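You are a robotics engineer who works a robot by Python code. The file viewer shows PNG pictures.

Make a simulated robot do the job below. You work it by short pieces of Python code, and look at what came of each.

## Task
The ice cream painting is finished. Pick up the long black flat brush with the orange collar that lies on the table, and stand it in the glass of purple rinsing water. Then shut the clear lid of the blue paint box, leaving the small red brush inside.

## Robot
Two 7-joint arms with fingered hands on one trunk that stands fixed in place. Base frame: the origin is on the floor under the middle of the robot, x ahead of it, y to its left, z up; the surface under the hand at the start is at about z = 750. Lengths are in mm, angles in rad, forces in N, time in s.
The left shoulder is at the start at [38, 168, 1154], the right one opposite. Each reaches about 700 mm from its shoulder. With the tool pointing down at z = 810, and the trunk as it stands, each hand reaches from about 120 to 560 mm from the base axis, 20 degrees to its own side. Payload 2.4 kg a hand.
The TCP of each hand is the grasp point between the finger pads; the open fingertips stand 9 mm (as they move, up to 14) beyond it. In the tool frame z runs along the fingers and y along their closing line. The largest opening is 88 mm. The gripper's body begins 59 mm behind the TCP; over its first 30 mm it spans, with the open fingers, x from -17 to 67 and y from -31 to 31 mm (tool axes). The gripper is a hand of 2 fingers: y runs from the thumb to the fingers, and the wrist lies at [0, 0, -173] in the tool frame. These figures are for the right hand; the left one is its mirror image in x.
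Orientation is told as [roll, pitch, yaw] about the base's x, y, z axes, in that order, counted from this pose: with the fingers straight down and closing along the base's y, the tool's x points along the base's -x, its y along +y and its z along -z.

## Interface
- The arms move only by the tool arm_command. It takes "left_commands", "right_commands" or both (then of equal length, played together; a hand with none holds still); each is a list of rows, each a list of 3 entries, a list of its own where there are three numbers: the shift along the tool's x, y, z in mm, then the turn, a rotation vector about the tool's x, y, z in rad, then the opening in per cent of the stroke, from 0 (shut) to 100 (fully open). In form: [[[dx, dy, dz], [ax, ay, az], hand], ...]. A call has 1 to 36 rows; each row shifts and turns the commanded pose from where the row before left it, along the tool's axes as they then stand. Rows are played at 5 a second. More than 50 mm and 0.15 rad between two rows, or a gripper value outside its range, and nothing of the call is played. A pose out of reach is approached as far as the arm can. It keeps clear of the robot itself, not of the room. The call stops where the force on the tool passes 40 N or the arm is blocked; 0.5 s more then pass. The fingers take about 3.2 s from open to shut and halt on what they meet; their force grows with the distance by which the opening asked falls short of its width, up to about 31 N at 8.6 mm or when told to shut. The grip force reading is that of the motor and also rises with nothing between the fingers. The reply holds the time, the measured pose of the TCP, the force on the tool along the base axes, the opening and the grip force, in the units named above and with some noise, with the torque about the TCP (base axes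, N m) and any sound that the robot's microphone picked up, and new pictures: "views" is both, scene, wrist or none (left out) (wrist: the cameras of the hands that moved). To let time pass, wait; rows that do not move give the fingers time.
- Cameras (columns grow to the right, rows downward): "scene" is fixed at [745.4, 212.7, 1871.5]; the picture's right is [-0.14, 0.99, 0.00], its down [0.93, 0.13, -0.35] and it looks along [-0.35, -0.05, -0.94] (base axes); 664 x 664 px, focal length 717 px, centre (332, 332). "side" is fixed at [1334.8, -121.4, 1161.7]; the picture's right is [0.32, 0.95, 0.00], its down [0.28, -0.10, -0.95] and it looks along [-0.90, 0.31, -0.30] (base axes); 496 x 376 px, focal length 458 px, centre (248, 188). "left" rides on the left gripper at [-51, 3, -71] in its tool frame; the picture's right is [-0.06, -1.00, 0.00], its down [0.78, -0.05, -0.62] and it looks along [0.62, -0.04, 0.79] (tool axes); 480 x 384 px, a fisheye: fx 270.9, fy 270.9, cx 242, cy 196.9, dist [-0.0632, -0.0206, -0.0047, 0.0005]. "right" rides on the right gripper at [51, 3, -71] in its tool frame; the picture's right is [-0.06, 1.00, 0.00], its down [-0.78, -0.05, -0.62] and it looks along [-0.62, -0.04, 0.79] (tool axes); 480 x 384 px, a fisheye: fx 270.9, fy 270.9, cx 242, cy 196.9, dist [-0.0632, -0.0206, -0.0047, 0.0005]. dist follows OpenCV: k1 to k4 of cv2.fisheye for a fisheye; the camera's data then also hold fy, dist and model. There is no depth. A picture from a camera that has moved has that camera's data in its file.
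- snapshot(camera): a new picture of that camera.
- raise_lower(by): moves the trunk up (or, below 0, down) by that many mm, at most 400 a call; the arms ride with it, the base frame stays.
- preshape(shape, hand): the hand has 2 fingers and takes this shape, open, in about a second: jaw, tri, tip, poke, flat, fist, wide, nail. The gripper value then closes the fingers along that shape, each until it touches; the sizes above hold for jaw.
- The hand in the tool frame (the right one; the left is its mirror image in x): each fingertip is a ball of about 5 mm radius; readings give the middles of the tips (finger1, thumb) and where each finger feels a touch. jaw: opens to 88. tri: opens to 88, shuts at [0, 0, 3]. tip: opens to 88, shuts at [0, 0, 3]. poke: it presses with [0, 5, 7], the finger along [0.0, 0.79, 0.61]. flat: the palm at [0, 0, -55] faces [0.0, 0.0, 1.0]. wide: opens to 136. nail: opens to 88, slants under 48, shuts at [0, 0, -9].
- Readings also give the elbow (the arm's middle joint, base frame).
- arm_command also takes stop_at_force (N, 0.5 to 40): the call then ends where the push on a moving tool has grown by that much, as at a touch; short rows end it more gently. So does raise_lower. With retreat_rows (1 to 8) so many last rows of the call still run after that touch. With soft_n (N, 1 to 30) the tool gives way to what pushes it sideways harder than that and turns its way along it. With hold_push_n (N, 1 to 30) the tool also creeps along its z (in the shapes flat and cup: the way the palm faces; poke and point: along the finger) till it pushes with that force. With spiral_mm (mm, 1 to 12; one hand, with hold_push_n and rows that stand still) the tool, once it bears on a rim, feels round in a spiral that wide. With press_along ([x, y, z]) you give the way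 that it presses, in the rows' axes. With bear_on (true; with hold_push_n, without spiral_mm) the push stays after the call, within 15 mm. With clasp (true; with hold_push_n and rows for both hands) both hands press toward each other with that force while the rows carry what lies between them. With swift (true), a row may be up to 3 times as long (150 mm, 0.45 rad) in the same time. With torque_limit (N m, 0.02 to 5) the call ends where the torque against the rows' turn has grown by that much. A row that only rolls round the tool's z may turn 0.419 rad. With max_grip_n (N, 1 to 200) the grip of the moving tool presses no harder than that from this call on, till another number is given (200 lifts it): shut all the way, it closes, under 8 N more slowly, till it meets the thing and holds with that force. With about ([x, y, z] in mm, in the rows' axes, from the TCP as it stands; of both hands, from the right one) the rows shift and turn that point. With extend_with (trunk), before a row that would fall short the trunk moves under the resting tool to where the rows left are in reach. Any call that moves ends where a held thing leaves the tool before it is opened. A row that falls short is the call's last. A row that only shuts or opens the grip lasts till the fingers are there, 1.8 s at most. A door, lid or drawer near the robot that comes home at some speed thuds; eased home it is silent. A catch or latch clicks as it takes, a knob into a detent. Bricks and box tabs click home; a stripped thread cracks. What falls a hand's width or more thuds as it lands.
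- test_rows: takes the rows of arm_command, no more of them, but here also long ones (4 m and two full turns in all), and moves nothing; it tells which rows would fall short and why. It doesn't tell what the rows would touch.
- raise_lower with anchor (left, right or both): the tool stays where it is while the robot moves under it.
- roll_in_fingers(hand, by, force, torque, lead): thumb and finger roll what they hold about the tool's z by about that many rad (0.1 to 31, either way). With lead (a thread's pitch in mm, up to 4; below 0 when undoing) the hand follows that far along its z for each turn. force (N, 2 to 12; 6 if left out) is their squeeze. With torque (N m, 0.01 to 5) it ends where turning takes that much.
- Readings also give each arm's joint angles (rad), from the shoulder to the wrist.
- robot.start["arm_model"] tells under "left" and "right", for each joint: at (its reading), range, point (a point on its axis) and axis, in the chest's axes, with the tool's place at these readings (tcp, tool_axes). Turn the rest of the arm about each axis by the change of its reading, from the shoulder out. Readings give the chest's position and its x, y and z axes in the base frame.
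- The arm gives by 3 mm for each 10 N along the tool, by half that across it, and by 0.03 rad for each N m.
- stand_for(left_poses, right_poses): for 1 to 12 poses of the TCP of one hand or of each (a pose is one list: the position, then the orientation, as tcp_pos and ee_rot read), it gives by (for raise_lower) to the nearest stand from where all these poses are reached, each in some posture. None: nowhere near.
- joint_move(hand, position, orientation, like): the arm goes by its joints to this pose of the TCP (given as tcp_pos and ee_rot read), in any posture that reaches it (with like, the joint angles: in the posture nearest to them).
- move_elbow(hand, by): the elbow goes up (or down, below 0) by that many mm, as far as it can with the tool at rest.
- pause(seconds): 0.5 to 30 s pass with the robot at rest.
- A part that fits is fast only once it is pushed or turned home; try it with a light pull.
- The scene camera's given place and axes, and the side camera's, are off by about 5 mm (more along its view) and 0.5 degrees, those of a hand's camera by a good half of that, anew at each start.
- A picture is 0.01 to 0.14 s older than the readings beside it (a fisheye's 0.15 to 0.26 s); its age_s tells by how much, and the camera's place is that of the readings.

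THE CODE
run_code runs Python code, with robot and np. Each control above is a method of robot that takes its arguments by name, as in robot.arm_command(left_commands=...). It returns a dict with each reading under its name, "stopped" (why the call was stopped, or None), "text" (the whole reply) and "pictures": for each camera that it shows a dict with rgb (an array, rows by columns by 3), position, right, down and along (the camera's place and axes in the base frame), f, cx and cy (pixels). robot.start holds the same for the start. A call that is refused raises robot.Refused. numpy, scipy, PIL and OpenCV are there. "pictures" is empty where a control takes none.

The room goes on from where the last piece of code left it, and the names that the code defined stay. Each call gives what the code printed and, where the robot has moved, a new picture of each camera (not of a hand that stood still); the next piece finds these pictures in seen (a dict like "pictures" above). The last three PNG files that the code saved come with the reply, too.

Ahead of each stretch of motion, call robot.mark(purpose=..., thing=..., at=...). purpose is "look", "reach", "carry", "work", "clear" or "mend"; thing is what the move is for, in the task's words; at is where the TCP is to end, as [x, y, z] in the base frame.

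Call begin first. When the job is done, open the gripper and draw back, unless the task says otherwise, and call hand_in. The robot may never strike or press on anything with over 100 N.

Request:
begin()

```text
The code runs in /workdir/runs/start0.
time_s: 0.0
left_tcp_pos: [304.3, 328.8, 1087.7]
left_ee_rot: [0.0, 0.001, 0.0]
left_wrist_force: [-0.7, -0.2, -0.4]
left_moment: [-0.02, 0.02, 0.01]
left_gripper_width: 87.9
left_grip_force: 0.0
left_shape: jaw
left_fingertips: [[0.5, 49.1, 3.3], [-0.3, -49.4, 3.7]]
left_joint angles: [1.29, 1.415, -0.763, 2.009, 1.724, -2.009, 2.176]
left_elbow: [102.3, 431.9, 1150.5]
right_tcp_pos: [353.6, 44.4, 1064.5]
right_ee_rot: [-0.001, 0.0, 0.003]
right_wrist_force: [1.4, 0.7, -0.1]
right_moment: [0.0, 0.02, -0.05]
right_gripper_width: 87.9
right_grip_force: 0.1
right_shape: jaw
right_fingertips: [[-0.3, 48.8, 3.4], [0.0, -49.0, 3.4]]
right_joint angles: [1.525, 0.138, -1.122, 1.684, 1.494, -2.012, -0.07]
right_elbow: [312.0, -180.8, 1136.2]
trunk travel left (down, up): [-384.0, 466.0]
chest position: [21.3, 2.0, 1154.6]
chest axes: [[0.9973, 0.0003, -0.0735], [-0.0004, 1.0, -0.0017], [0.0735, 0.0017, 0.9973]]
at 0 s; pictures: scene, right, left, side
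```

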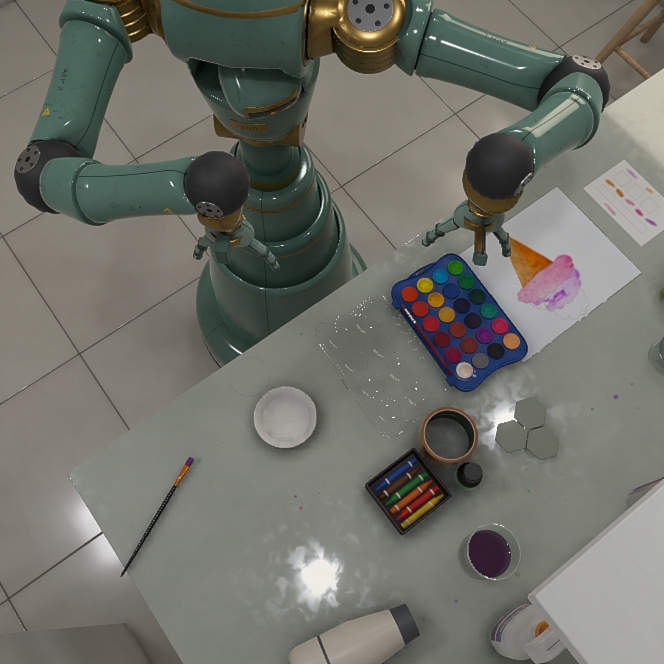

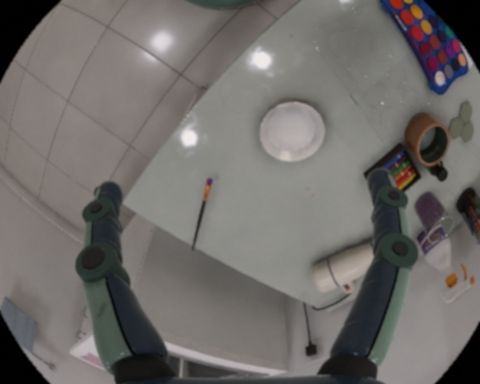

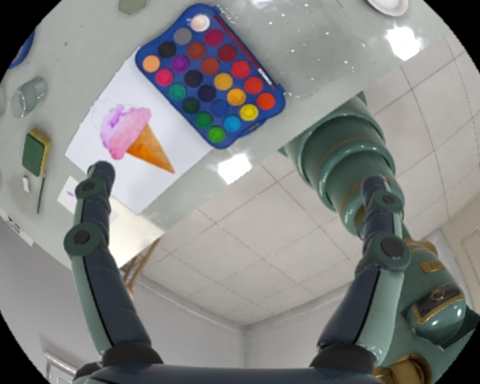

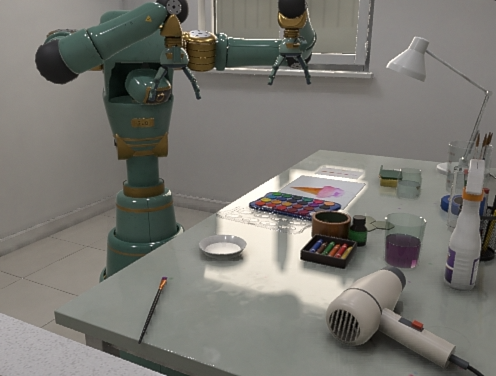

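```python
import numpy as np, cv2, json
from PIL import Image
S=robot.start
print(S.keys())
for k,p in S['pictures'].items():
    print(k,{a:(b if a!='rgb' else b.shape) for a,b in p.items()})
print(S['arm_model'])
def crop(p,box,sc,name,interp=Image.BICUBIC):
    im=Image.fromarray(np.asarray(p['rgb'] if isinstance(p,dict) else p).astype(np.uint8)).crop(box)
    im=im.resize((int(im.width*sc),int(im.height*sc)),interp); im.save(name)
P0=S['pictures']
crop(P0['scene'],(300,230,560,490),4,'a.png')
crop(P0['side'],(190,160,440,290),5,'b.png')
crop(P0['scene'],(90,430,250,590),6,'c.png')
```

```text
dict_keys(['stopped', 'text', 'time_s', 'left_tcp_pos', 'left_ee_rot', 'left_wrist_force', 'left_moment', 'left_gripper_width', 'left_grip_force', 'left_shape', 'left_fingertips', 'left_joint angles', 'left_elbow', 'right_tcp_pos', 'right_ee_rot', 'right_wrist_force', 'right_moment', 'right_gripper_width', 'right_grip_force', 'right_shape', 'right_fingertips', 'right_joint angles', 'right_elbow', 'trunk travel left (down, up)', 'chest position', 'chest axes', 'pictures', 'arm_model'])
scene {'position': array([ 745.4,  212.7, 1871.5]), 'right': array([-0.1374,  0.9905,  0.    ]), 'down': array([ 0.9275,  0.1287, -0.3511]), 'along': array([-0.3478, -0.0483, -0.9363]), 'f': 716.8, 'cx': 332.0, 'cy': 332.0, 'age_s': 0.085, 'rgb': (664, 664, 3)}
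right {'position': array([ 303.4,   49.9, 1135.2]), 'right': array([ 0.0612,  0.9981, -0.0033]), 'down': array([ 0.7838, -0.046 ,  0.6193]), 'along': array([ 0.618 , -0.0404, -0.7851]), 'f': 270.9, 'cx': 242.0, 'cy': 196.9, 'fy': 270.9, 'dist': array([-0.0632, -0.0206, -0.0047,  0.0005]), 'model': 'fisheye', 'age_s': 0.202, 'rgb': (384, 480, 3)}
left {'position': array([ 354.3,  332.6, 1157.4]), 'right': array([ 6.30e-02, -9.98e-01,  2.00e-04]), 'down': array([-0.783 , -0.0493,  0.6201]), 'along': array([-0.6188, -0.0393, -0.7845]), 'f': 270.9, 'cx': 242.0, 'cy': 196.9, 'fy': 270.9, 'dist': array([-0.0632, -0.0206, -0.0047,  0.0005]), 'model': 'fisheye', 'age_s': 0.198, 'rgb': (384, 480, 3)}
side {'position': array([1334.8, -121.4, 1161.7]), 'right': array([0.3238, 0.9461, 0.    ]), 'down': array([ 0.2809, -0.0962, -0.9549]), 'along': array([-0.9034,  0.3092, -0.2969]), 'f': 457.9, 'cx': 248.0, 'cy': 188.0, 'age_s': 0.095, 'rgb': (376, 496, 3)}
{'left': {'at': [1.2905, 1.41581, -0.76323, 2.00818, 1.72404, -2.00835, 2.17573], 'range': [[-1.15192, 2.96706], [-0.40143, 2.56563], [-2.56563, 2.56563], [0.03491, 2.51327], [-2.86234, 2.86234], [-2.00713, 2.00713], [-3.00197, 3.00197]], 'point': [[16.2, 101.8, 0.4], [16.2, 165.9, 0.5], [28.3, 246.1, -2.8], [79.8, 430.1, 3.5], [150.3, 412.3, 46.5], [271.0, 324.7, 127.5], [275.1, 324.9, 72.7]], 'axis': [[0.0001, -1.0, -0.0016], [0.2735, -0.0016, 0.9619], [-0.1483, -0.9881, 0.0406], [0.4978, -0.1101, -0.8603], [-0.7112, 0.5159, -0.4775], [-0.5665, -0.8228, -0.0451], [-0.0756, -0.0026, 0.9971]], 'slides': [False, False, False, False, False, False, False], 'tcp': [284.1, 325.2, -45.0], 'tool_axes': [[-0.9971, -0.0005, -0.0756], [-0.0007, 1.0, 0.0026], [0.0756, 0.0026, -0.9971]]}, 'right': {'at': [1.52489, 0.13701, -1.12155, 1.68337,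 1.49365, -2.01236, -0.06981], 'range': [[-1.15192, 2.96706], [-0.40143, 2.56563], [-2.56563, 2.56563], [0.03491, 2.51327], [-2.86234, 2.86234], [-2.00713, 2.00713], [-3.00197, 3.00197]], 'point': [[16.3, -105.6, 0.0], [16.3, -169.7, -0.1], [96.6, -180.8, -3.5], [287.8, -182.1, 0.3], [317.6, -111.1, 34.9], [322.5, 41.9, 108.3], [326.7, 41.9, 53.4]], 'axis': [[0.0001, -1.0, -0.0016], [-0.0426, 0.0016, -0.9991], [0.9897, -0.1365, -0.0424], [-0.0208, -0.4316, 0.9018], [0.0293, 0.9013, 0.4321], [0.9948, -0.0686, 0.0756], [0.0759, 0.0014, -0.9971]], 'slides': [False, False, False, False, False, False, False], 'tcp': [335.7, 42.1, -64.3], 'tool_axes': [[-0.9971, -0.0012, -0.0759], [-0.0013, 1.0, 0.0013], [0.0759, 0.0014, -0.9971]]}}
at 0 s; pictures: a.png, b.png, c.png
```

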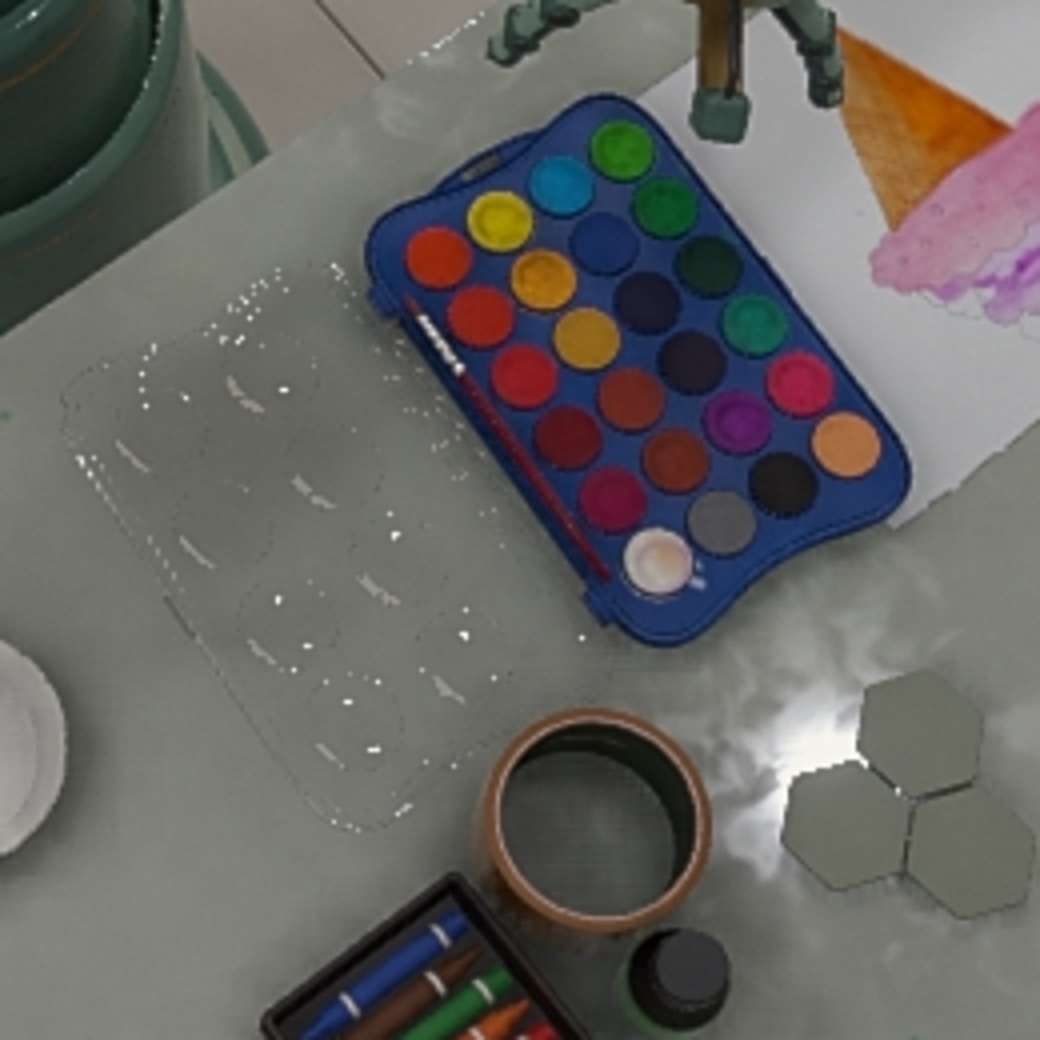

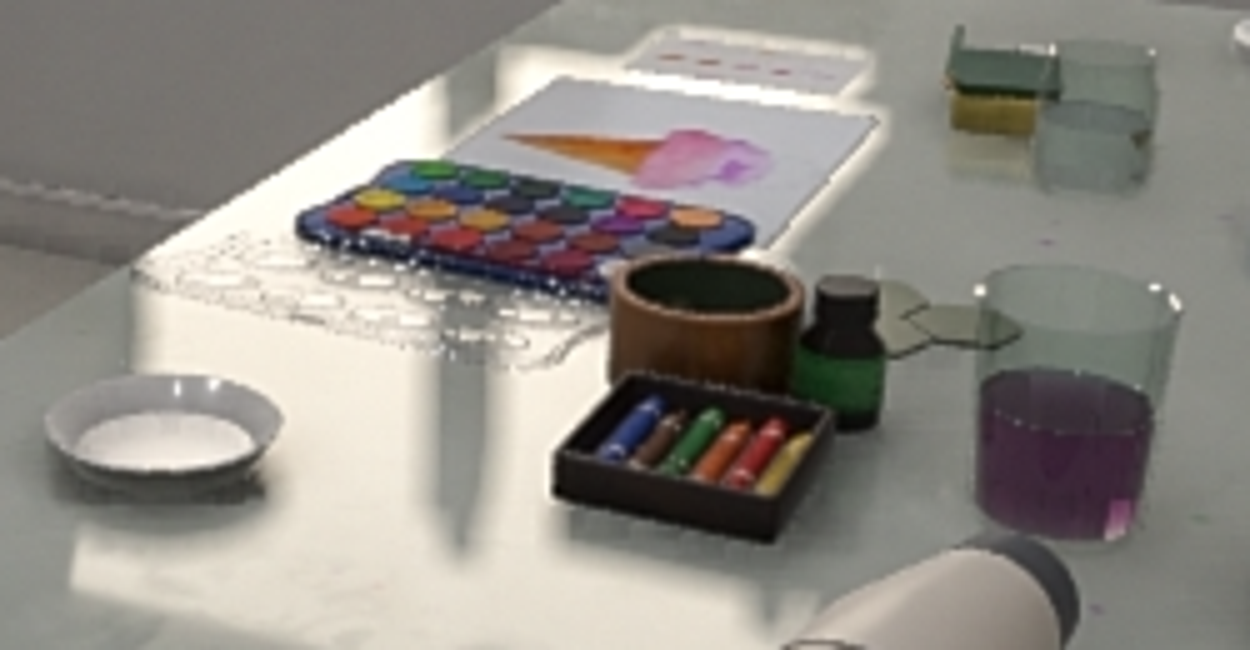

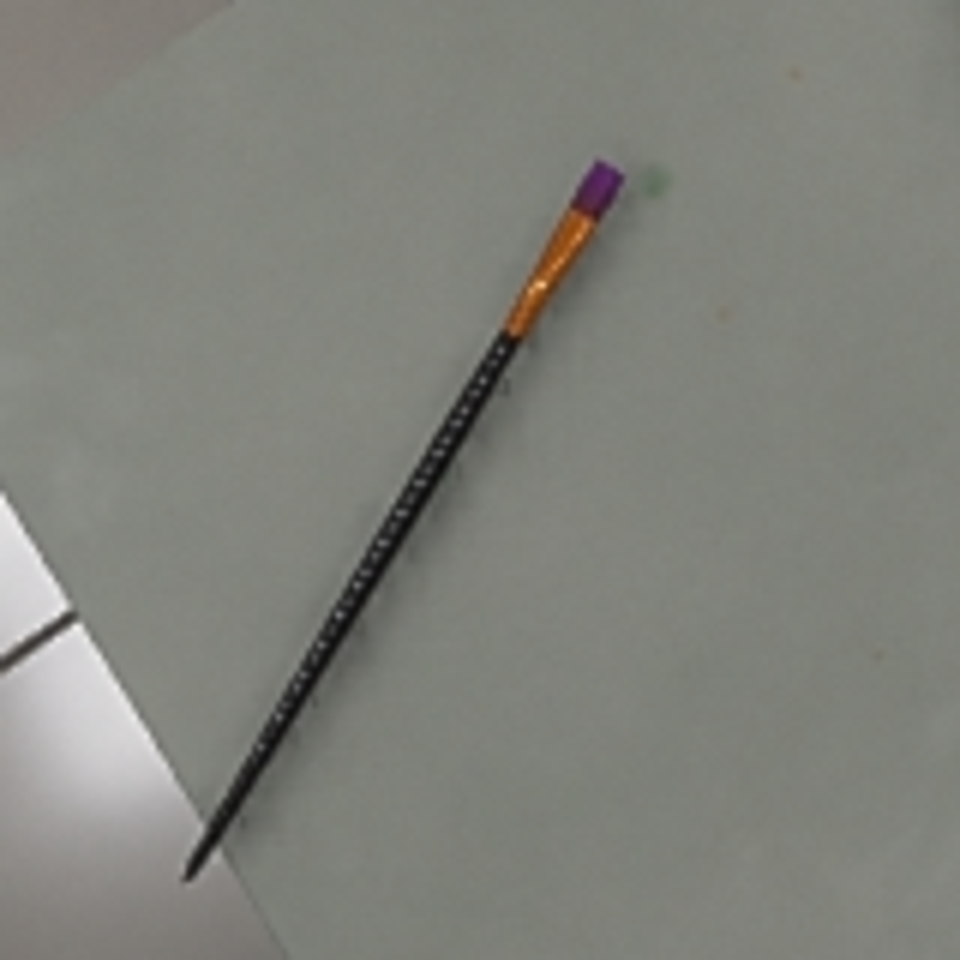

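```python
from scipy.spatial.transform import Rotation as Rot
np.set_printoptions(precision=3,suppress=True,linewidth=160)
def ray(p,u,v):
    if p.get('model')=='fisheye':
        K=np.array([[p['f'],0,p['cx']],[0,p['fy'],p['cy']],[0,0,1]])
        x=(u-p['cx'])/p['f']; y=(v-p['cy'])/p['fy']; td=np.hypot(x,y); k=p['dist']; t=td
        for i in range(30):
            f=t*(1+k[0]*t**2+k[1]*t**4+k[2]*t**6+k[3]*t**8)-td
            df=1+3*k[0]*t**2+5*k[1]*t**4+7*k[2]*t**6+9*k[3]*t**8
            t-=f/df
        d=np.array([x/td*np.sin(t),y/td*np.sin(t),np.cos(t)]) if td>1e-9 else np.array([0,0,1.])
    else:
        d=np.array([(u-p['cx'])/p['f'],(v-p['cy'])/p['f'],1])
    w=d[0]*p['right']+d[1]*p['down']+d[2]*p['along']
    return np.array(p['position'],float),w/np.linalg.norm(w)
def onz(p,u,v,z):
    o,d=ray(p,u,v); return o+d*(z-o[2])/d[2]
def proj(p,X):
    X=np.atleast_2d(np.array(X,float))-p['position']
    x=X@p['right'];y=X@p['down'];z=X@p['along']
    if p.get('model')=='fisheye':
        r=np.hypot(x,y)+1e-12;t=np.arctan2(r,z);k=p['dist']
        td=t*(1+k[0]*t**2+k[1]*t**4+k[2]*t**6+k[3]*t**8)
        return np.c_[p['cx']+p['f']*td*x/r,p['cy']+p['fy']*td*y/r]
    return np.c_[p['cx']+p['f']*x/z,p['cy']+p['f']*y/z]
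def tri(*obs):
    A=np.zeros((3,3));b=np.zeros(3);rs=[]
    for p,u,v in obs:
        o,d=ray(p,u,v);M=np.eye(3)-np.outer(d,d);A+=M;b+=M@o;rs.append((o,M))
    X=np.linalg.solve(A,b)
    return X,[round(float(np.linalg.norm(M@(X-o))),1) for o,M in rs]
def avg(cam,n=6):
    ps=[robot.snapshot(camera=cam)['pictures'][cam] for i in range(n)]
    p=dict(ps[-1]);p['rgb']=np.mean([q['rgb'].astype(float) for q in ps],0)
    for k in ['position','right','down','along']: p[k]=np.mean([q[k] for q in ps],0)
    return p
A0={c:avg(c,5) for c in ['scene','side','left','right']}
def enh(p,box,sc,name,lo=1,hi=99):
    a=np.asarray(p['rgb'],float)[box[1]:box[3],box[0]:box[2]]
    l,h=np.percentile(a,[lo,hi]); a=np.clip((a-l)/(h-l),0,1)*255
    a=cv2.resize(a,None,fx=sc,fy=sc,interpolation=cv2.INTER_CUBIC)
    Image.fromarray(np.clip(a,0,255).astype(np.uint8)).save(name)
crop(A0['side'],(40,200,300,376),4,'a.png')
crop(A0['right'],(100,0,480,320),3,'b.png')
crop(A0['scene'],(400,460,664,664),4,'c.png')
```

```text
at 0 s; pictures: a.png, b.png, c.png
```

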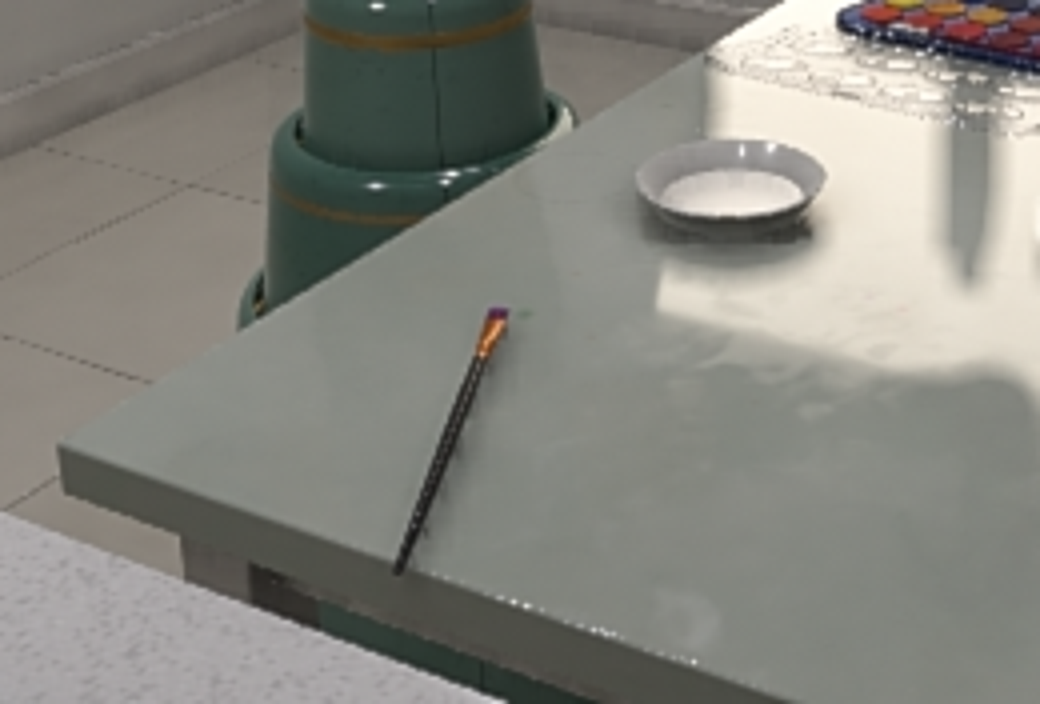

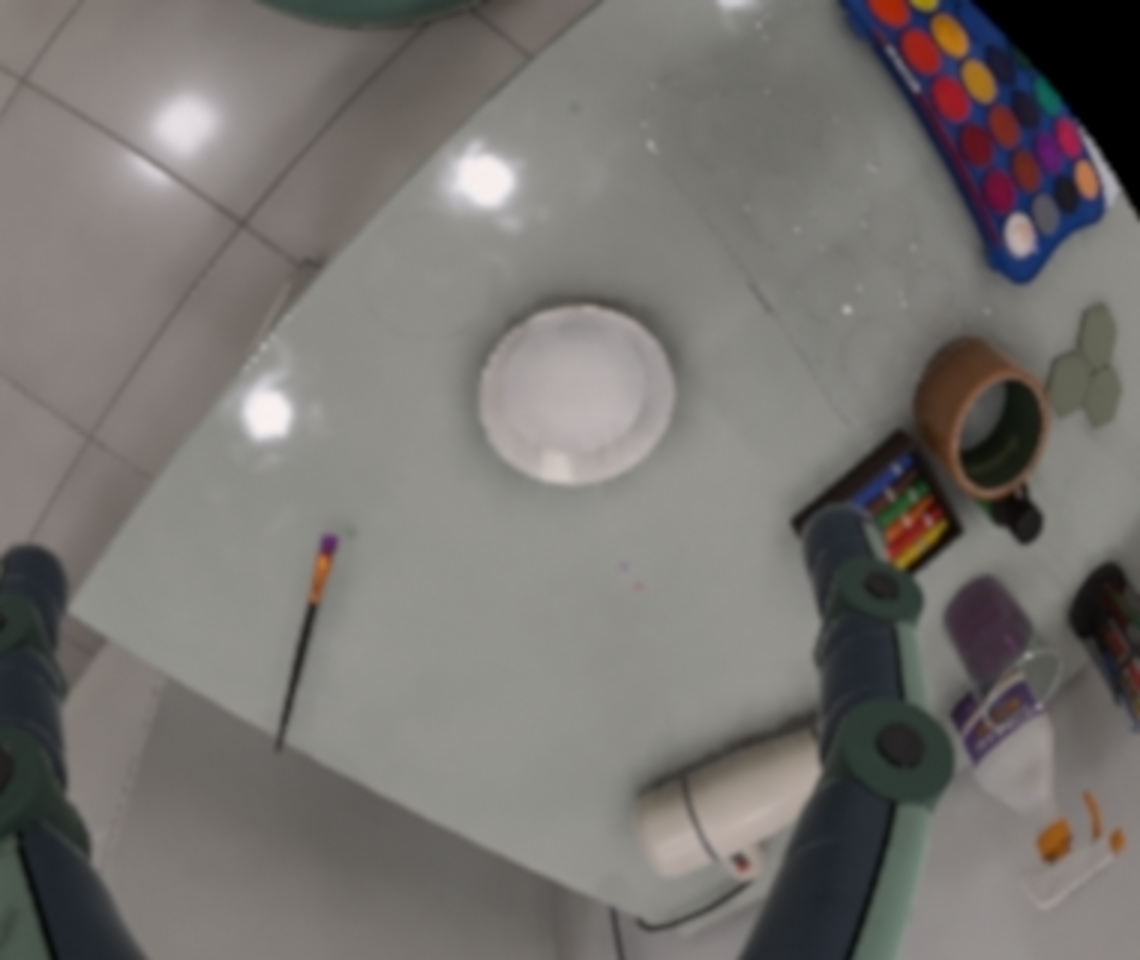

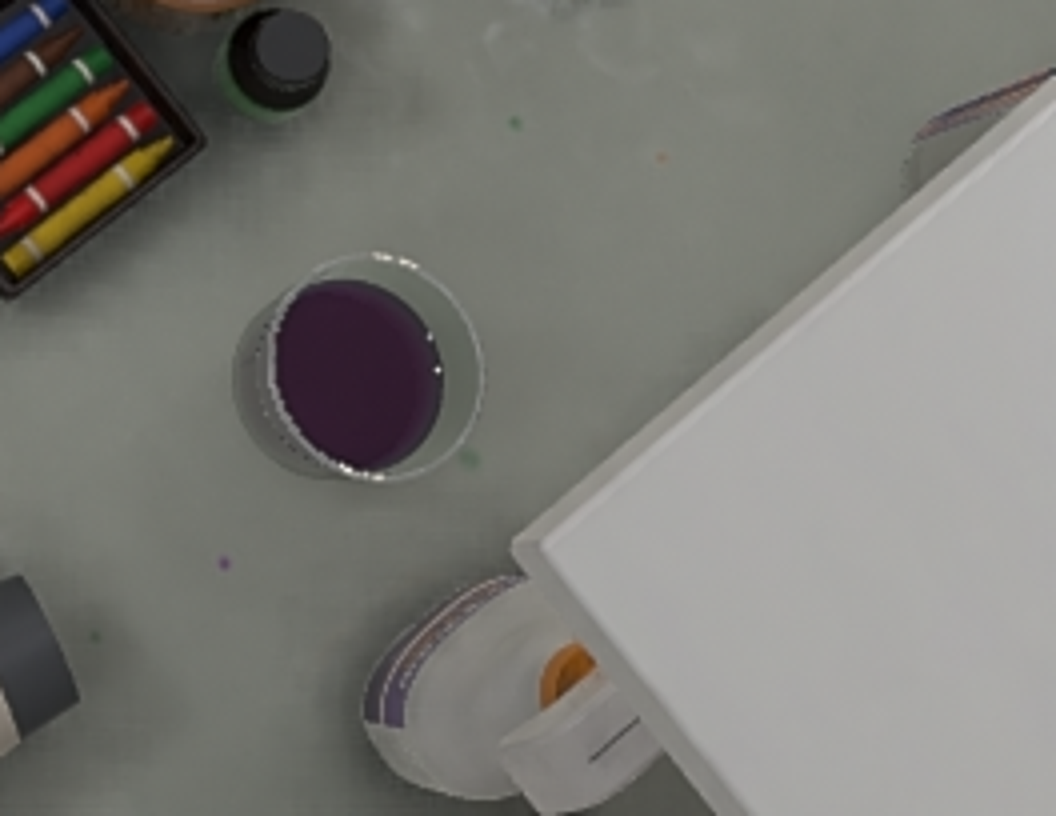

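```python
sc,sd,cl,cr=A0['scene'],A0['side'],A0['left'],A0['right']
def px(box,s,u,v): return (box[0]+u/s, box[1]+v/s)
pts={
'tip':[(sc,*px((90,430),6,611,168)),(sd,*px((40,200),4,499,308)),(cr,*px((100,0),3,330,535))],
'collar_end':[(sc,*px((90,430),6,512,335)),(sd,*px((40,200),4,481,356)),(cr,*px((100,0),3,314,603))],
'end':[(sc,*px((90,430),6,187,881)),(sd,*px((40,200),4,397,574)),(cr,*px((100,0),3,277,752))],
'corner':[(sc,69,477),(sd,*px((40,200),4,58,445)),(cr,*px((100,0),3,68,610))],
'greenspot':[(sc,*px((90,430),6,654,182)),(sd,*px((40,200),4,524,314)),(cr,*px((100,0),3,349,533))],
'dish':[(sc,285,417),(sd,*px((40,200),4,732,179)),(cr,*px((100,0),3,577,395))],
'glassrim':[(sc,*px((400,460),4,377,368)),(sd,*px((190,160),5,1080,297))],
'glasswater':[(sc,*px((400,460),4,350,374)),(sd,*px((190,160),5,1066,402))],
'orange':[(sc,*px((300,230),4,846,444)),(sd,*px((190,160),5,697,216)),(cl,151,63),(cr,*px((100,0),3,1086,180))],
'red':[(sc,*px((300,230),4,438,257)),(sd,*px((190,160),5,352,216)),(cl,266,101)],
'green':[(sc,*px((300,230),4,622,150)),(sd,*px((190,160),5,433,169)),(cl,217,135)],
'cup':[(sc,*px((300,230),4,598,819)),(sd,*px((190,160),5,707,284)),(cr,*px((100,0),3,1000,435))],
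'cap':[(sc,*px((300,230),4,692,965)),(sd,*px((190,160),5,847,286))],
}
for k,o in pts.items():
    print(k,tri(*o),[onz(*q,750) for q in o])
print('shelf corner',[onz(sc,528,596,z) for z in (1000,1100,1200,1300,1400)])
print([proj(sd,onz(sc,528,596,z)) for z in (1000,1100,1200,1300,1400)])
crop(sd,(330,0,496,376),3,'a.png')
crop(cr,(340,100,480,384),4,'b.png')
crop(cl,(100,0,400,200),4,'c.png')
```

```text
tip (array([565.691, -25.67 , 751.698]), [8.1, 4.8, 4.6]) [array([567.969, -33.806, 750.   ]), array([560.315, -20.294, 750.   ]), array([562.504, -22.723, 750.   ])]
collar_end (array([612.368, -41.195, 755.044]), [7.9, 5.2, 4.1]) [array([613.792, -50.22 , 750.   ]), array([601.893, -34.867, 750.   ]), array([612.205, -39.4  , 750.   ])]
end (array([753.64 , -92.246, 752.991]), [8.0, 4.9, 4.2]) [array([ 755.396, -101.251,  750.   ]), array([748.306, -87.045, 750.   ]), array([752.344, -89.653, 750.   ])]
corner (array([ 617.335, -213.366,  747.22 ]), [7.0, 5.6, 5.0]) [array([ 623.194, -216.705,  750.   ]), array([ 617.851, -207.986,  750.   ]), array([ 609.002, -210.855,  750.   ])]
greenspot (array([567.401, -14.775, 747.781]), [7.9, 4.9, 4.2]) [array([570.019, -21.938, 750.   ]), array([569.831, -10.265, 750.   ]), array([561.846, -11.533, 750.   ])]
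dish (array([481.384, 110.56 , 760.731]), [10.0, 4.6, 6.8]) [array([483.005, 100.331, 750.   ]), array([456.103, 122.126, 750.   ]), array([481.024, 116.954, 750.   ])]
glassrim (array([654.722, 427.812, 843.251]), [3.6, 3.6]) [array([644.178, 444.08 , 750.   ]), array([457.269, 593.271, 750.   ])]
glasswater (array([654.066, 427.326, 799.345]), [3.5, 3.5]) [array([647.721, 434.195, 750.   ]), array([562.934, 505.88 , 750.   ])]
orange (array([295.822, 463.268, 756.216]), [14.5, 4.2, 7.8, 7.6]) [array([303.621, 452.753, 750.   ]), array([286.732, 472.716, 750.   ]), array([287.81 , 469.455, 750.   ]), array([291.671, 480.133, 750.   ])]
red (array([235.904, 284.443, 753.189]), [11.0, 5.6, 8.9]) [array([242.573, 276.258, 750.   ]), array([225.6  , 294.095, 750.   ]), array([226.121, 286.782, 750.   ])]
green (array([174.252, 357.773, 754.603]), [11.5, 4.7, 10.6]) [array([181.453, 350.021, 750.   ]), array([162.812, 367.683, 750.   ]), array([160.895, 361.803, 750.   ])]
cup (array([480.9  , 366.248, 793.946]), [10.0, 3.0, 9.0]) [array([475.582, 363.329, 750.   ]), array([381.257, 426.983, 750.   ]), array([498.122, 416.455, 750.   ])]
cap (array([542.171, 397.42 , 811.004]), [4.3, 4.3]) [array([528.084, 404.22 , 750.   ]), array([406.546, 492.177, 750.   ])]
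shelf corner [array([ 709.604,  433.468, 1000.   ]), array([ 713.712,  408.136, 1100.   ]), array([ 717.819,  382.804, 1200.   ]), array([ 721.926,  357.472, 1300.   ]), array([ 726.034,  332.14 , 1400.   ])]
[array([[436.281, 144.457]]), array([[432.78 ,  85.416]]), array([[428.867,  19.438]]), array([[424.466, -54.776]]), array([[ 419.48 , -138.869]])]
at 0 s; pictures: a.png, b.png, c.png
```

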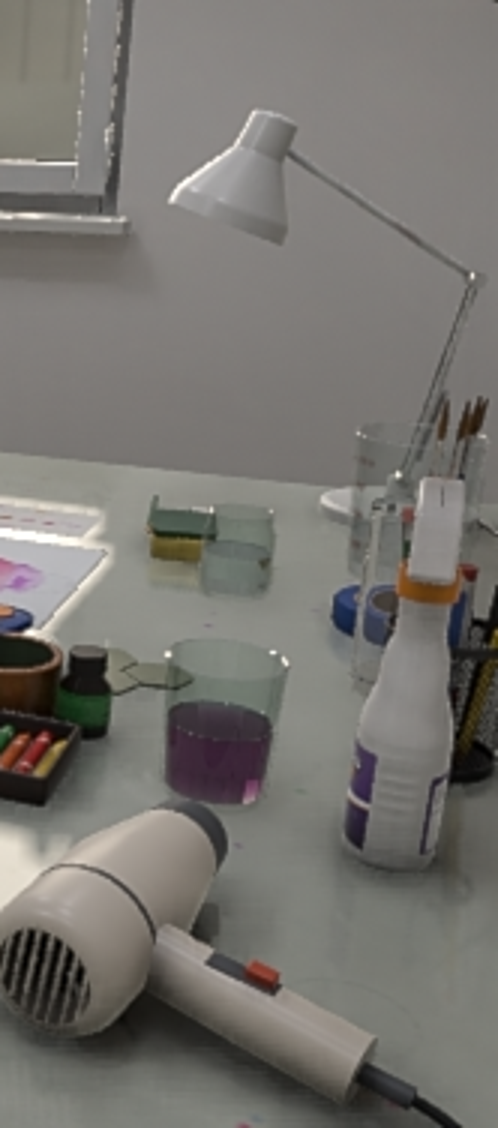

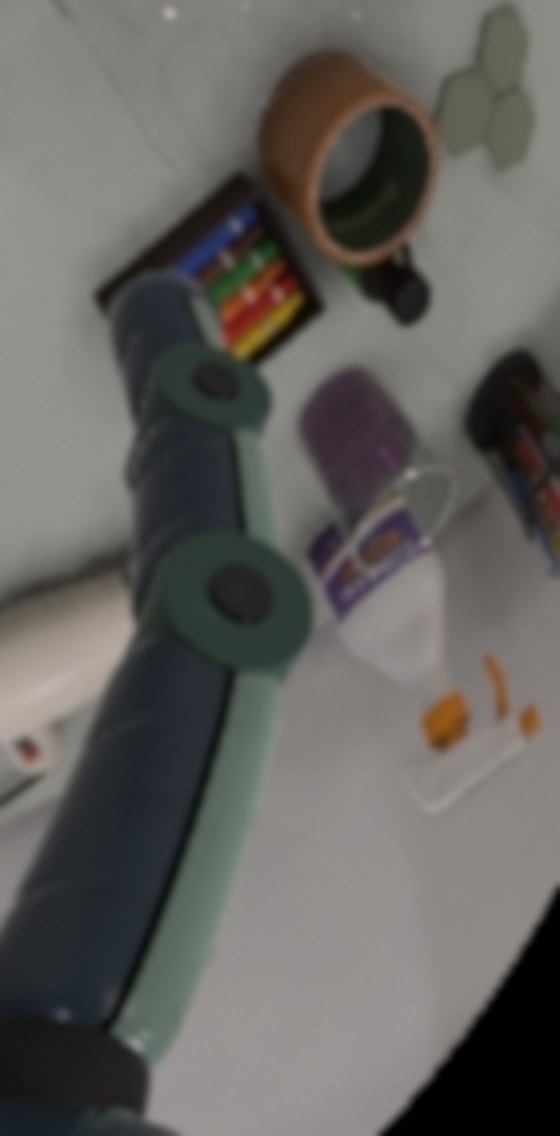

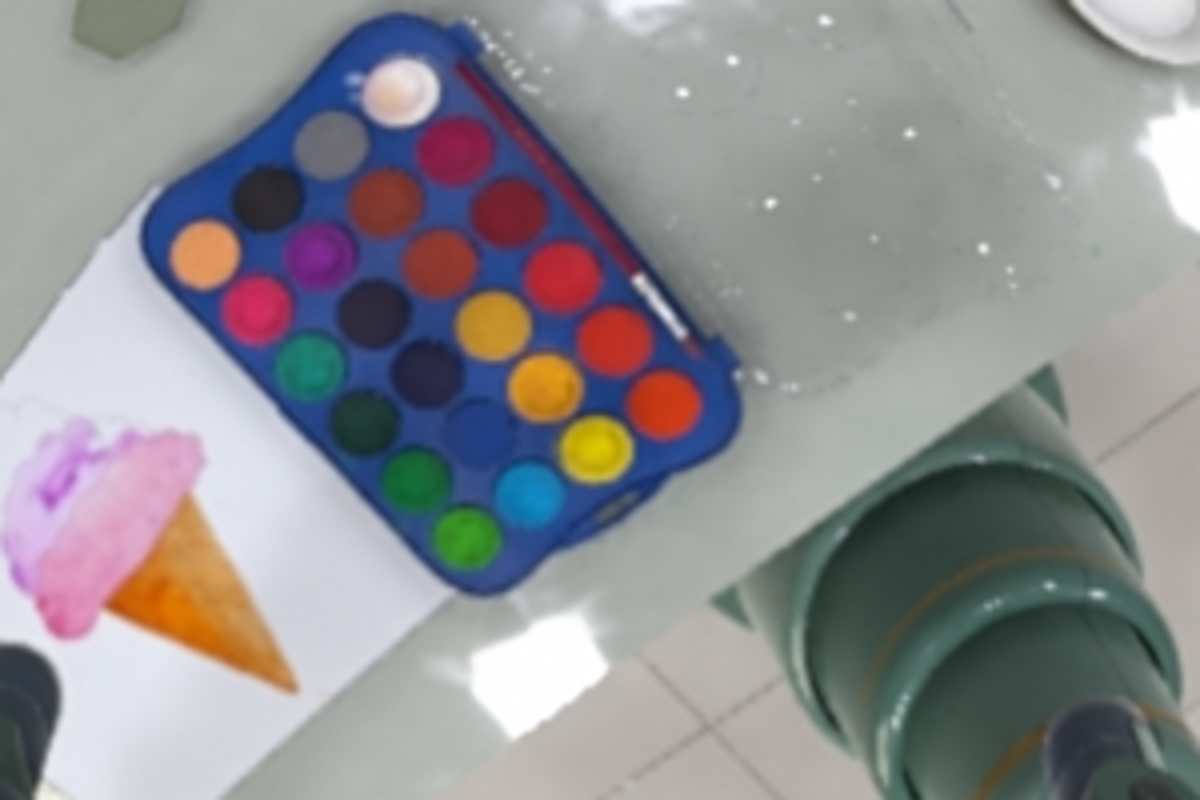

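```python
R0=np.diag([-1.,1,-1])
def RM(rpy): return Rot.from_euler('xyz',rpy).as_matrix()@R0
def RPY(R): return Rot.from_matrix(R@R0.T).as_euler('xyz')
def sf(**k):
    try:
        r=robot.stand_for(**k); return {a:b for a,b in r.items() if a not in('pictures',)}
    except Exception as e: return repr(e)
for pitch in (0,-0.2,-0.4,-0.6):
    for h in ('left','right'):
        print(h,pitch,sf(**{h+'_poses':[[675,-64,757,0,pitch,-0.34]]}))
for h in ('left','right'):
  for pitch,yaw in ((-1.5,0.0),(-1.5,0.4),(-1.5,0.8),(-1.2,0.0)):
    print(h,pitch,yaw,sf(**{h+'_poses':[[655,428,990,0,pitch,yaw],[655,428,880,0,pitch,yaw]]}))
```

```text
left 0 {'stopped': None, 'text': 'by: None', 'by': None}
right 0 {'stopped': None, 'text': 'by: None', 'by': None}
left -0.2 {'stopped': None, 'text': 'by: None', 'by': None}
right -0.2 {'stopped': None, 'text': 'by: None', 'by': None}
left -0.4 {'stopped': None, 'text': 'by: None', 'by': None}
right -0.4 {'stopped': None, 'text': 'by: None', 'by': None}
left -0.6 {'stopped': None, 'text': 'by: None', 'by': None}
right -0.6 {'stopped': None, 'text': 'by: None', 'by': None}
left -1.5 0.0 {'stopped': None, 'text': 'by: -300.0', 'by': -300.0}
left -1.5 0.4 {'stopped': None, 'text': 'by: -300.0', 'by': -300.0}
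left -1.5 0.8 {'stopped': None, 'text': 'by: -300.0', 'by': -300.0}
left -1.2 0.0 {'stopped': None, 'text': 'by: None', 'by': None}
right -1.5 0.0 {'stopped': None, 'text': 'by: None', 'by': None}
right -1.5 0.4 {'stopped': None, 'text': 'by: None', 'by': None}
right -1.5 0.8 {'stopped': None, 'text': 'by: None', 'by': None}
right -1.2 0.0 {'stopped': None, 'text': 'by: None', 'by': None}
at 0 s; pictures: scene, side
```

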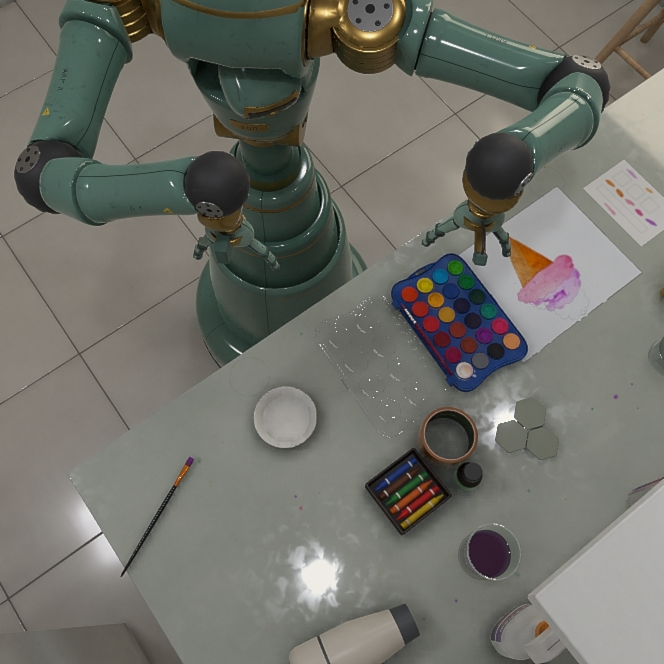

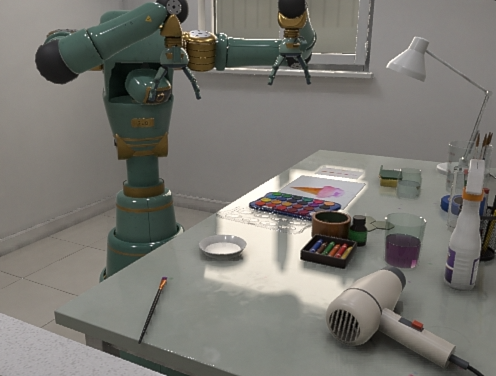

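```python
import time
def by(h,*poses):
    return robot.stand_for(**{h+'_poses':[list(map(float,p)) for p in poses]})['by']
t=time.time()
for z in (757,850,950):
    print(z,[(x,by('right',[x,-168,z,0,0,0])) for x in (450,480,500,520,540,560,580,600,620)],time.time()-t)
r=robot.test_rows(right_commands=[[[-286,-94,307],[0,0.6,0],100]])
print(r)
```

```text
757 [(450, -100.0), (480, -200.0), (500, -300.0), (520, -300.0), (540, -300.0), (560, -300.0), (580, -300.0), (600, None), (620, None)] 1.2833812236785889
850 [(450, -100.0), (480, -200.0), (500, -200.0), (520, -200.0), (540, -200.0), (560, -200.0), (580, None), (600, None), (620, None)] 2.538327693939209
950 [(450, 0.0), (480, -100.0), (500, -100.0), (520, -100.0), (540, -100.0), (560, None), (580, None), (600, None), (620, None)] 3.8181207180023193
{'stopped': None, 'text': 'right hand would fall short: row 1 (row 1: the arm is stretched; short by 236.0 mm and 0.332 rad; no clear posture reaches the last pose from here; with extend_with the robot looks for a place from which the rows are in reach)\nright fingertips at the last pose, as now bent (base frame): [[637.0, 0.0, 755.0], [638.0, -98.0, 756.0]]', 'right hand would fall short': 'row 1 (row 1: the arm is stretched; short by 236.0 mm and 0.332 rad; no clear posture reaches the last pose from here; with extend_with the robot looks for a place from which the rows are in reach)', 'right fingertips at the last pose, as now bent (base frame)': [[637.0, 0.0, 755.0], [638.0, -98.0, 756.0]], 'pictures': {}}
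at 0 s; pictures: scene, side
```

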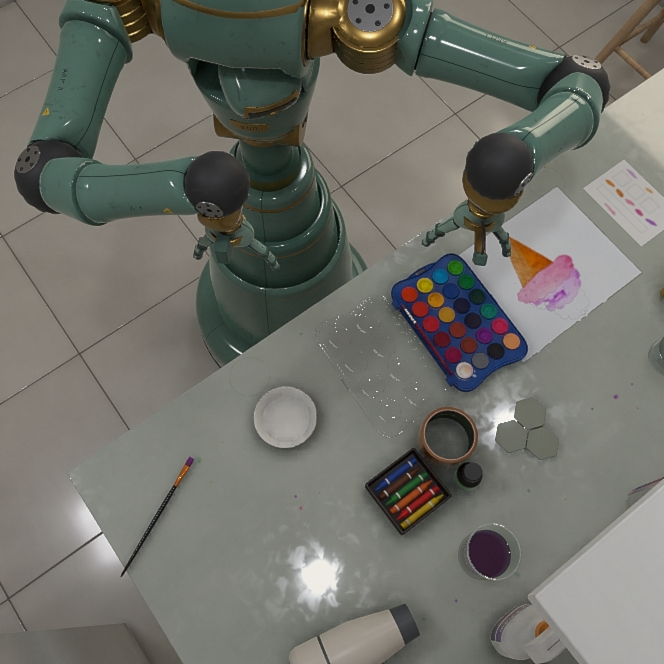

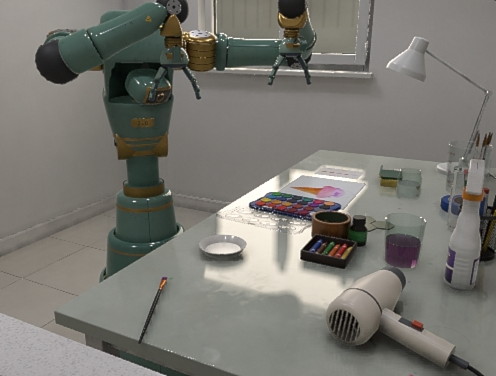

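```python
AM=S['arm_model']
def fk(h,q,cpos,cax,allp=False):
    m=AM[h];R=np.eye(3);t=np.zeros(3);P=[]
    for i in range(7):
        p=np.array(m['point'][i]);a=np.array(m['axis'][i]);a=a/np.linalg.norm(a)
        P.append(R@p+t)
        Ri=Rot.from_rotvec(a*(q[i]-m['at'][i])).as_matrix()
        t=R@(p-Ri@p)+t;R=R@Ri
    C=np.array(cax).T
    X=C@(R@np.array(m['tcp'])+t)+cpos
    RR=C@R@np.array(m['tool_axes']).T
    if allp: return X,RR,np.array([C@p+cpos for p in P])
    return X,RR
cp0=np.array(S['chest position']);ca0=np.array(S['chest axes'])
for h in('left','right'):
    X,R,P=fk(h,S[h+'_joint angles'],cp0,ca0,True);print(X,RPY(R));print(P)
    for e in (0.035,0.1,0.2,0.3,0.4,0.5,0.6,0.8):
        q=list(S[h+'_joint angles']);q[3]=e
        X,R,P=fk(h,q,cp0,ca0,True);print(e,round(np.linalg.norm(P[5]-P[1]),1),end='; ')
    print()
for z in (600,700,800,900,1000,1150):
    print(z,[(x,by('right',[x+173,-168,z,0,-1.5707,0])) for x in (540,550,560,570,580,590,600,620,640,660)])
```

```text
[ 301.136  326.936 1088.147] [ 0.001 -0.001 -0.   ]
[[  37.445  103.806 1153.635]
 [  37.427  167.906 1153.626]
 [  49.278  248.094 1149.281]
 [ 101.167  432.082 1151.394]
 [ 174.625  414.265 1189.113]
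 [ 300.871  326.649 1261.145]
 [ 300.894  326.781 1206.191]]
0.035 520.8; 0.1 522.0; 0.2 522.8; 0.3 522.3; 0.4 520.5; 0.5 517.4; 0.6 513.0; 0.8 500.4; 
[ 351.393   43.842 1065.643] [-0.    -0.002  0.002]
[[  37.598 -103.595 1153.581]
 [  37.617 -167.695 1153.591]
 [ 117.444 -178.857 1144.327]
 [ 308.407 -180.276 1134.076]
 [ 340.657 -109.203 1166.244]
 [ 350.91    43.958 1238.748]
 [ 351.065   43.857 1183.687]]
0.035 520.9; 0.1 522.1; 0.2 522.9; 0.3 522.4; 0.4 520.5; 0.5 517.4; 0.6 513.0; 0.8 500.4; 
600 [(540, None), (550, None), (560, None), (570, None), (580, None), (590, None), (600, None), (620, None), (640, None), (660, None)]
700 [(540, -300.0), (550, -300.0), (560, -300.0), (570, None), (580, None), (590, None), (600, None), (620, None), (640, None), (660, None)]
800 [(540, -300.0), (550, -300.0), (560, -300.0), (570, -300.0), (580, -300.0), (590, None), (600, None), (620, None), (640, None), (660, None)]
900 [(540, -300.0), (550, -300.0), (560, -300.0), (570, -300.0), (580, -300.0), (590, None), (600, None), (620, None), (640, None), (660, None)]
1000 [(540, -200.0), (550, -200.0), (560, -200.0), (570, None), (580, None), (590, None), (600, None), (620, None), (640, None), (660, None)]
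1150 [(540, None), (550, None), (560, None), (570, None), (580, None), (590, None), (600, None), (620, None), (640, None), (660, None)]
at 0 s; pictures: scene, side
```

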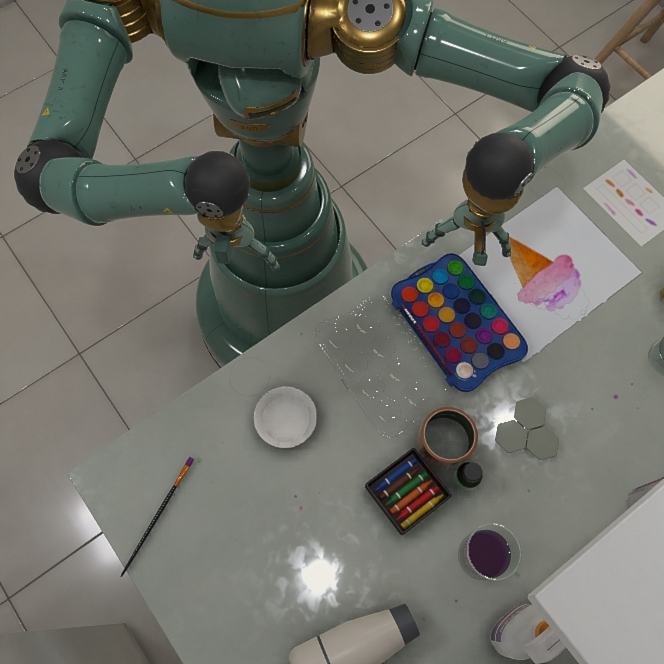

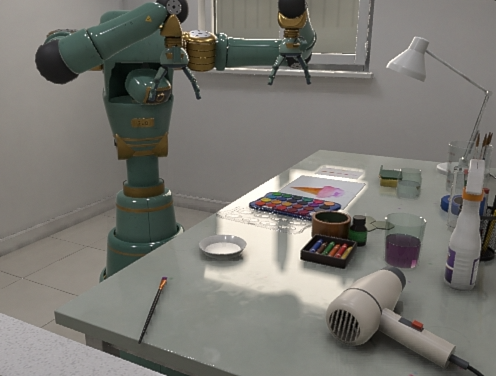

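```python
B0=np.array([565.0,-24.5,753.5]);bd=np.array([0.943,-0.334,0]);bd/=np.linalg.norm(bd)
for s in (50,60,70,80,90):
    print(s,[(p,by('right',[*(B0+s*bd)[:2],759,0,-p,-0.34])) for p in (0.3,0.4,0.45,0.5,0.55,0.6,0.7)])
print(by('left',[605,405,1015,0,-1.25,0.41],[597,402,888,0,-1.5,0.41]))
crop(sc,(170,130,310,290),6,'a.png')
crop(sd,(140,0,330,110),6,'b.png')
crop(cr,(40,160,200,384),4,'c.png')
```

```text
50 [(0.3, None), (0.4, -300.0), (0.45, -300.0), (0.5, -300.0), (0.55, -300.0), (0.6, -300.0), (0.7, -300.0)]
60 [(0.3, None), (0.4, -300.0), (0.45, -300.0), (0.5, -300.0), (0.55, -300.0), (0.6, -300.0), (0.7, -300.0)]
70 [(0.3, None), (0.4, None), (0.45, -300.0), (0.5, -300.0), (0.55, -300.0), (0.6, -300.0), (0.7, -300.0)]
80 [(0.3, None), (0.4, None), (0.45, None), (0.5, -300.0), (0.55, -300.0), (0.6, -300.0), (0.7, -300.0)]
90 [(0.3, None), (0.4, None), (0.45, None), (0.5, None), (0.55, -300.0), (0.6, -300.0), (0.7, -300.0)]
-200.0
at 0 s; pictures: scene, side, a.png, b.png, c.png
```

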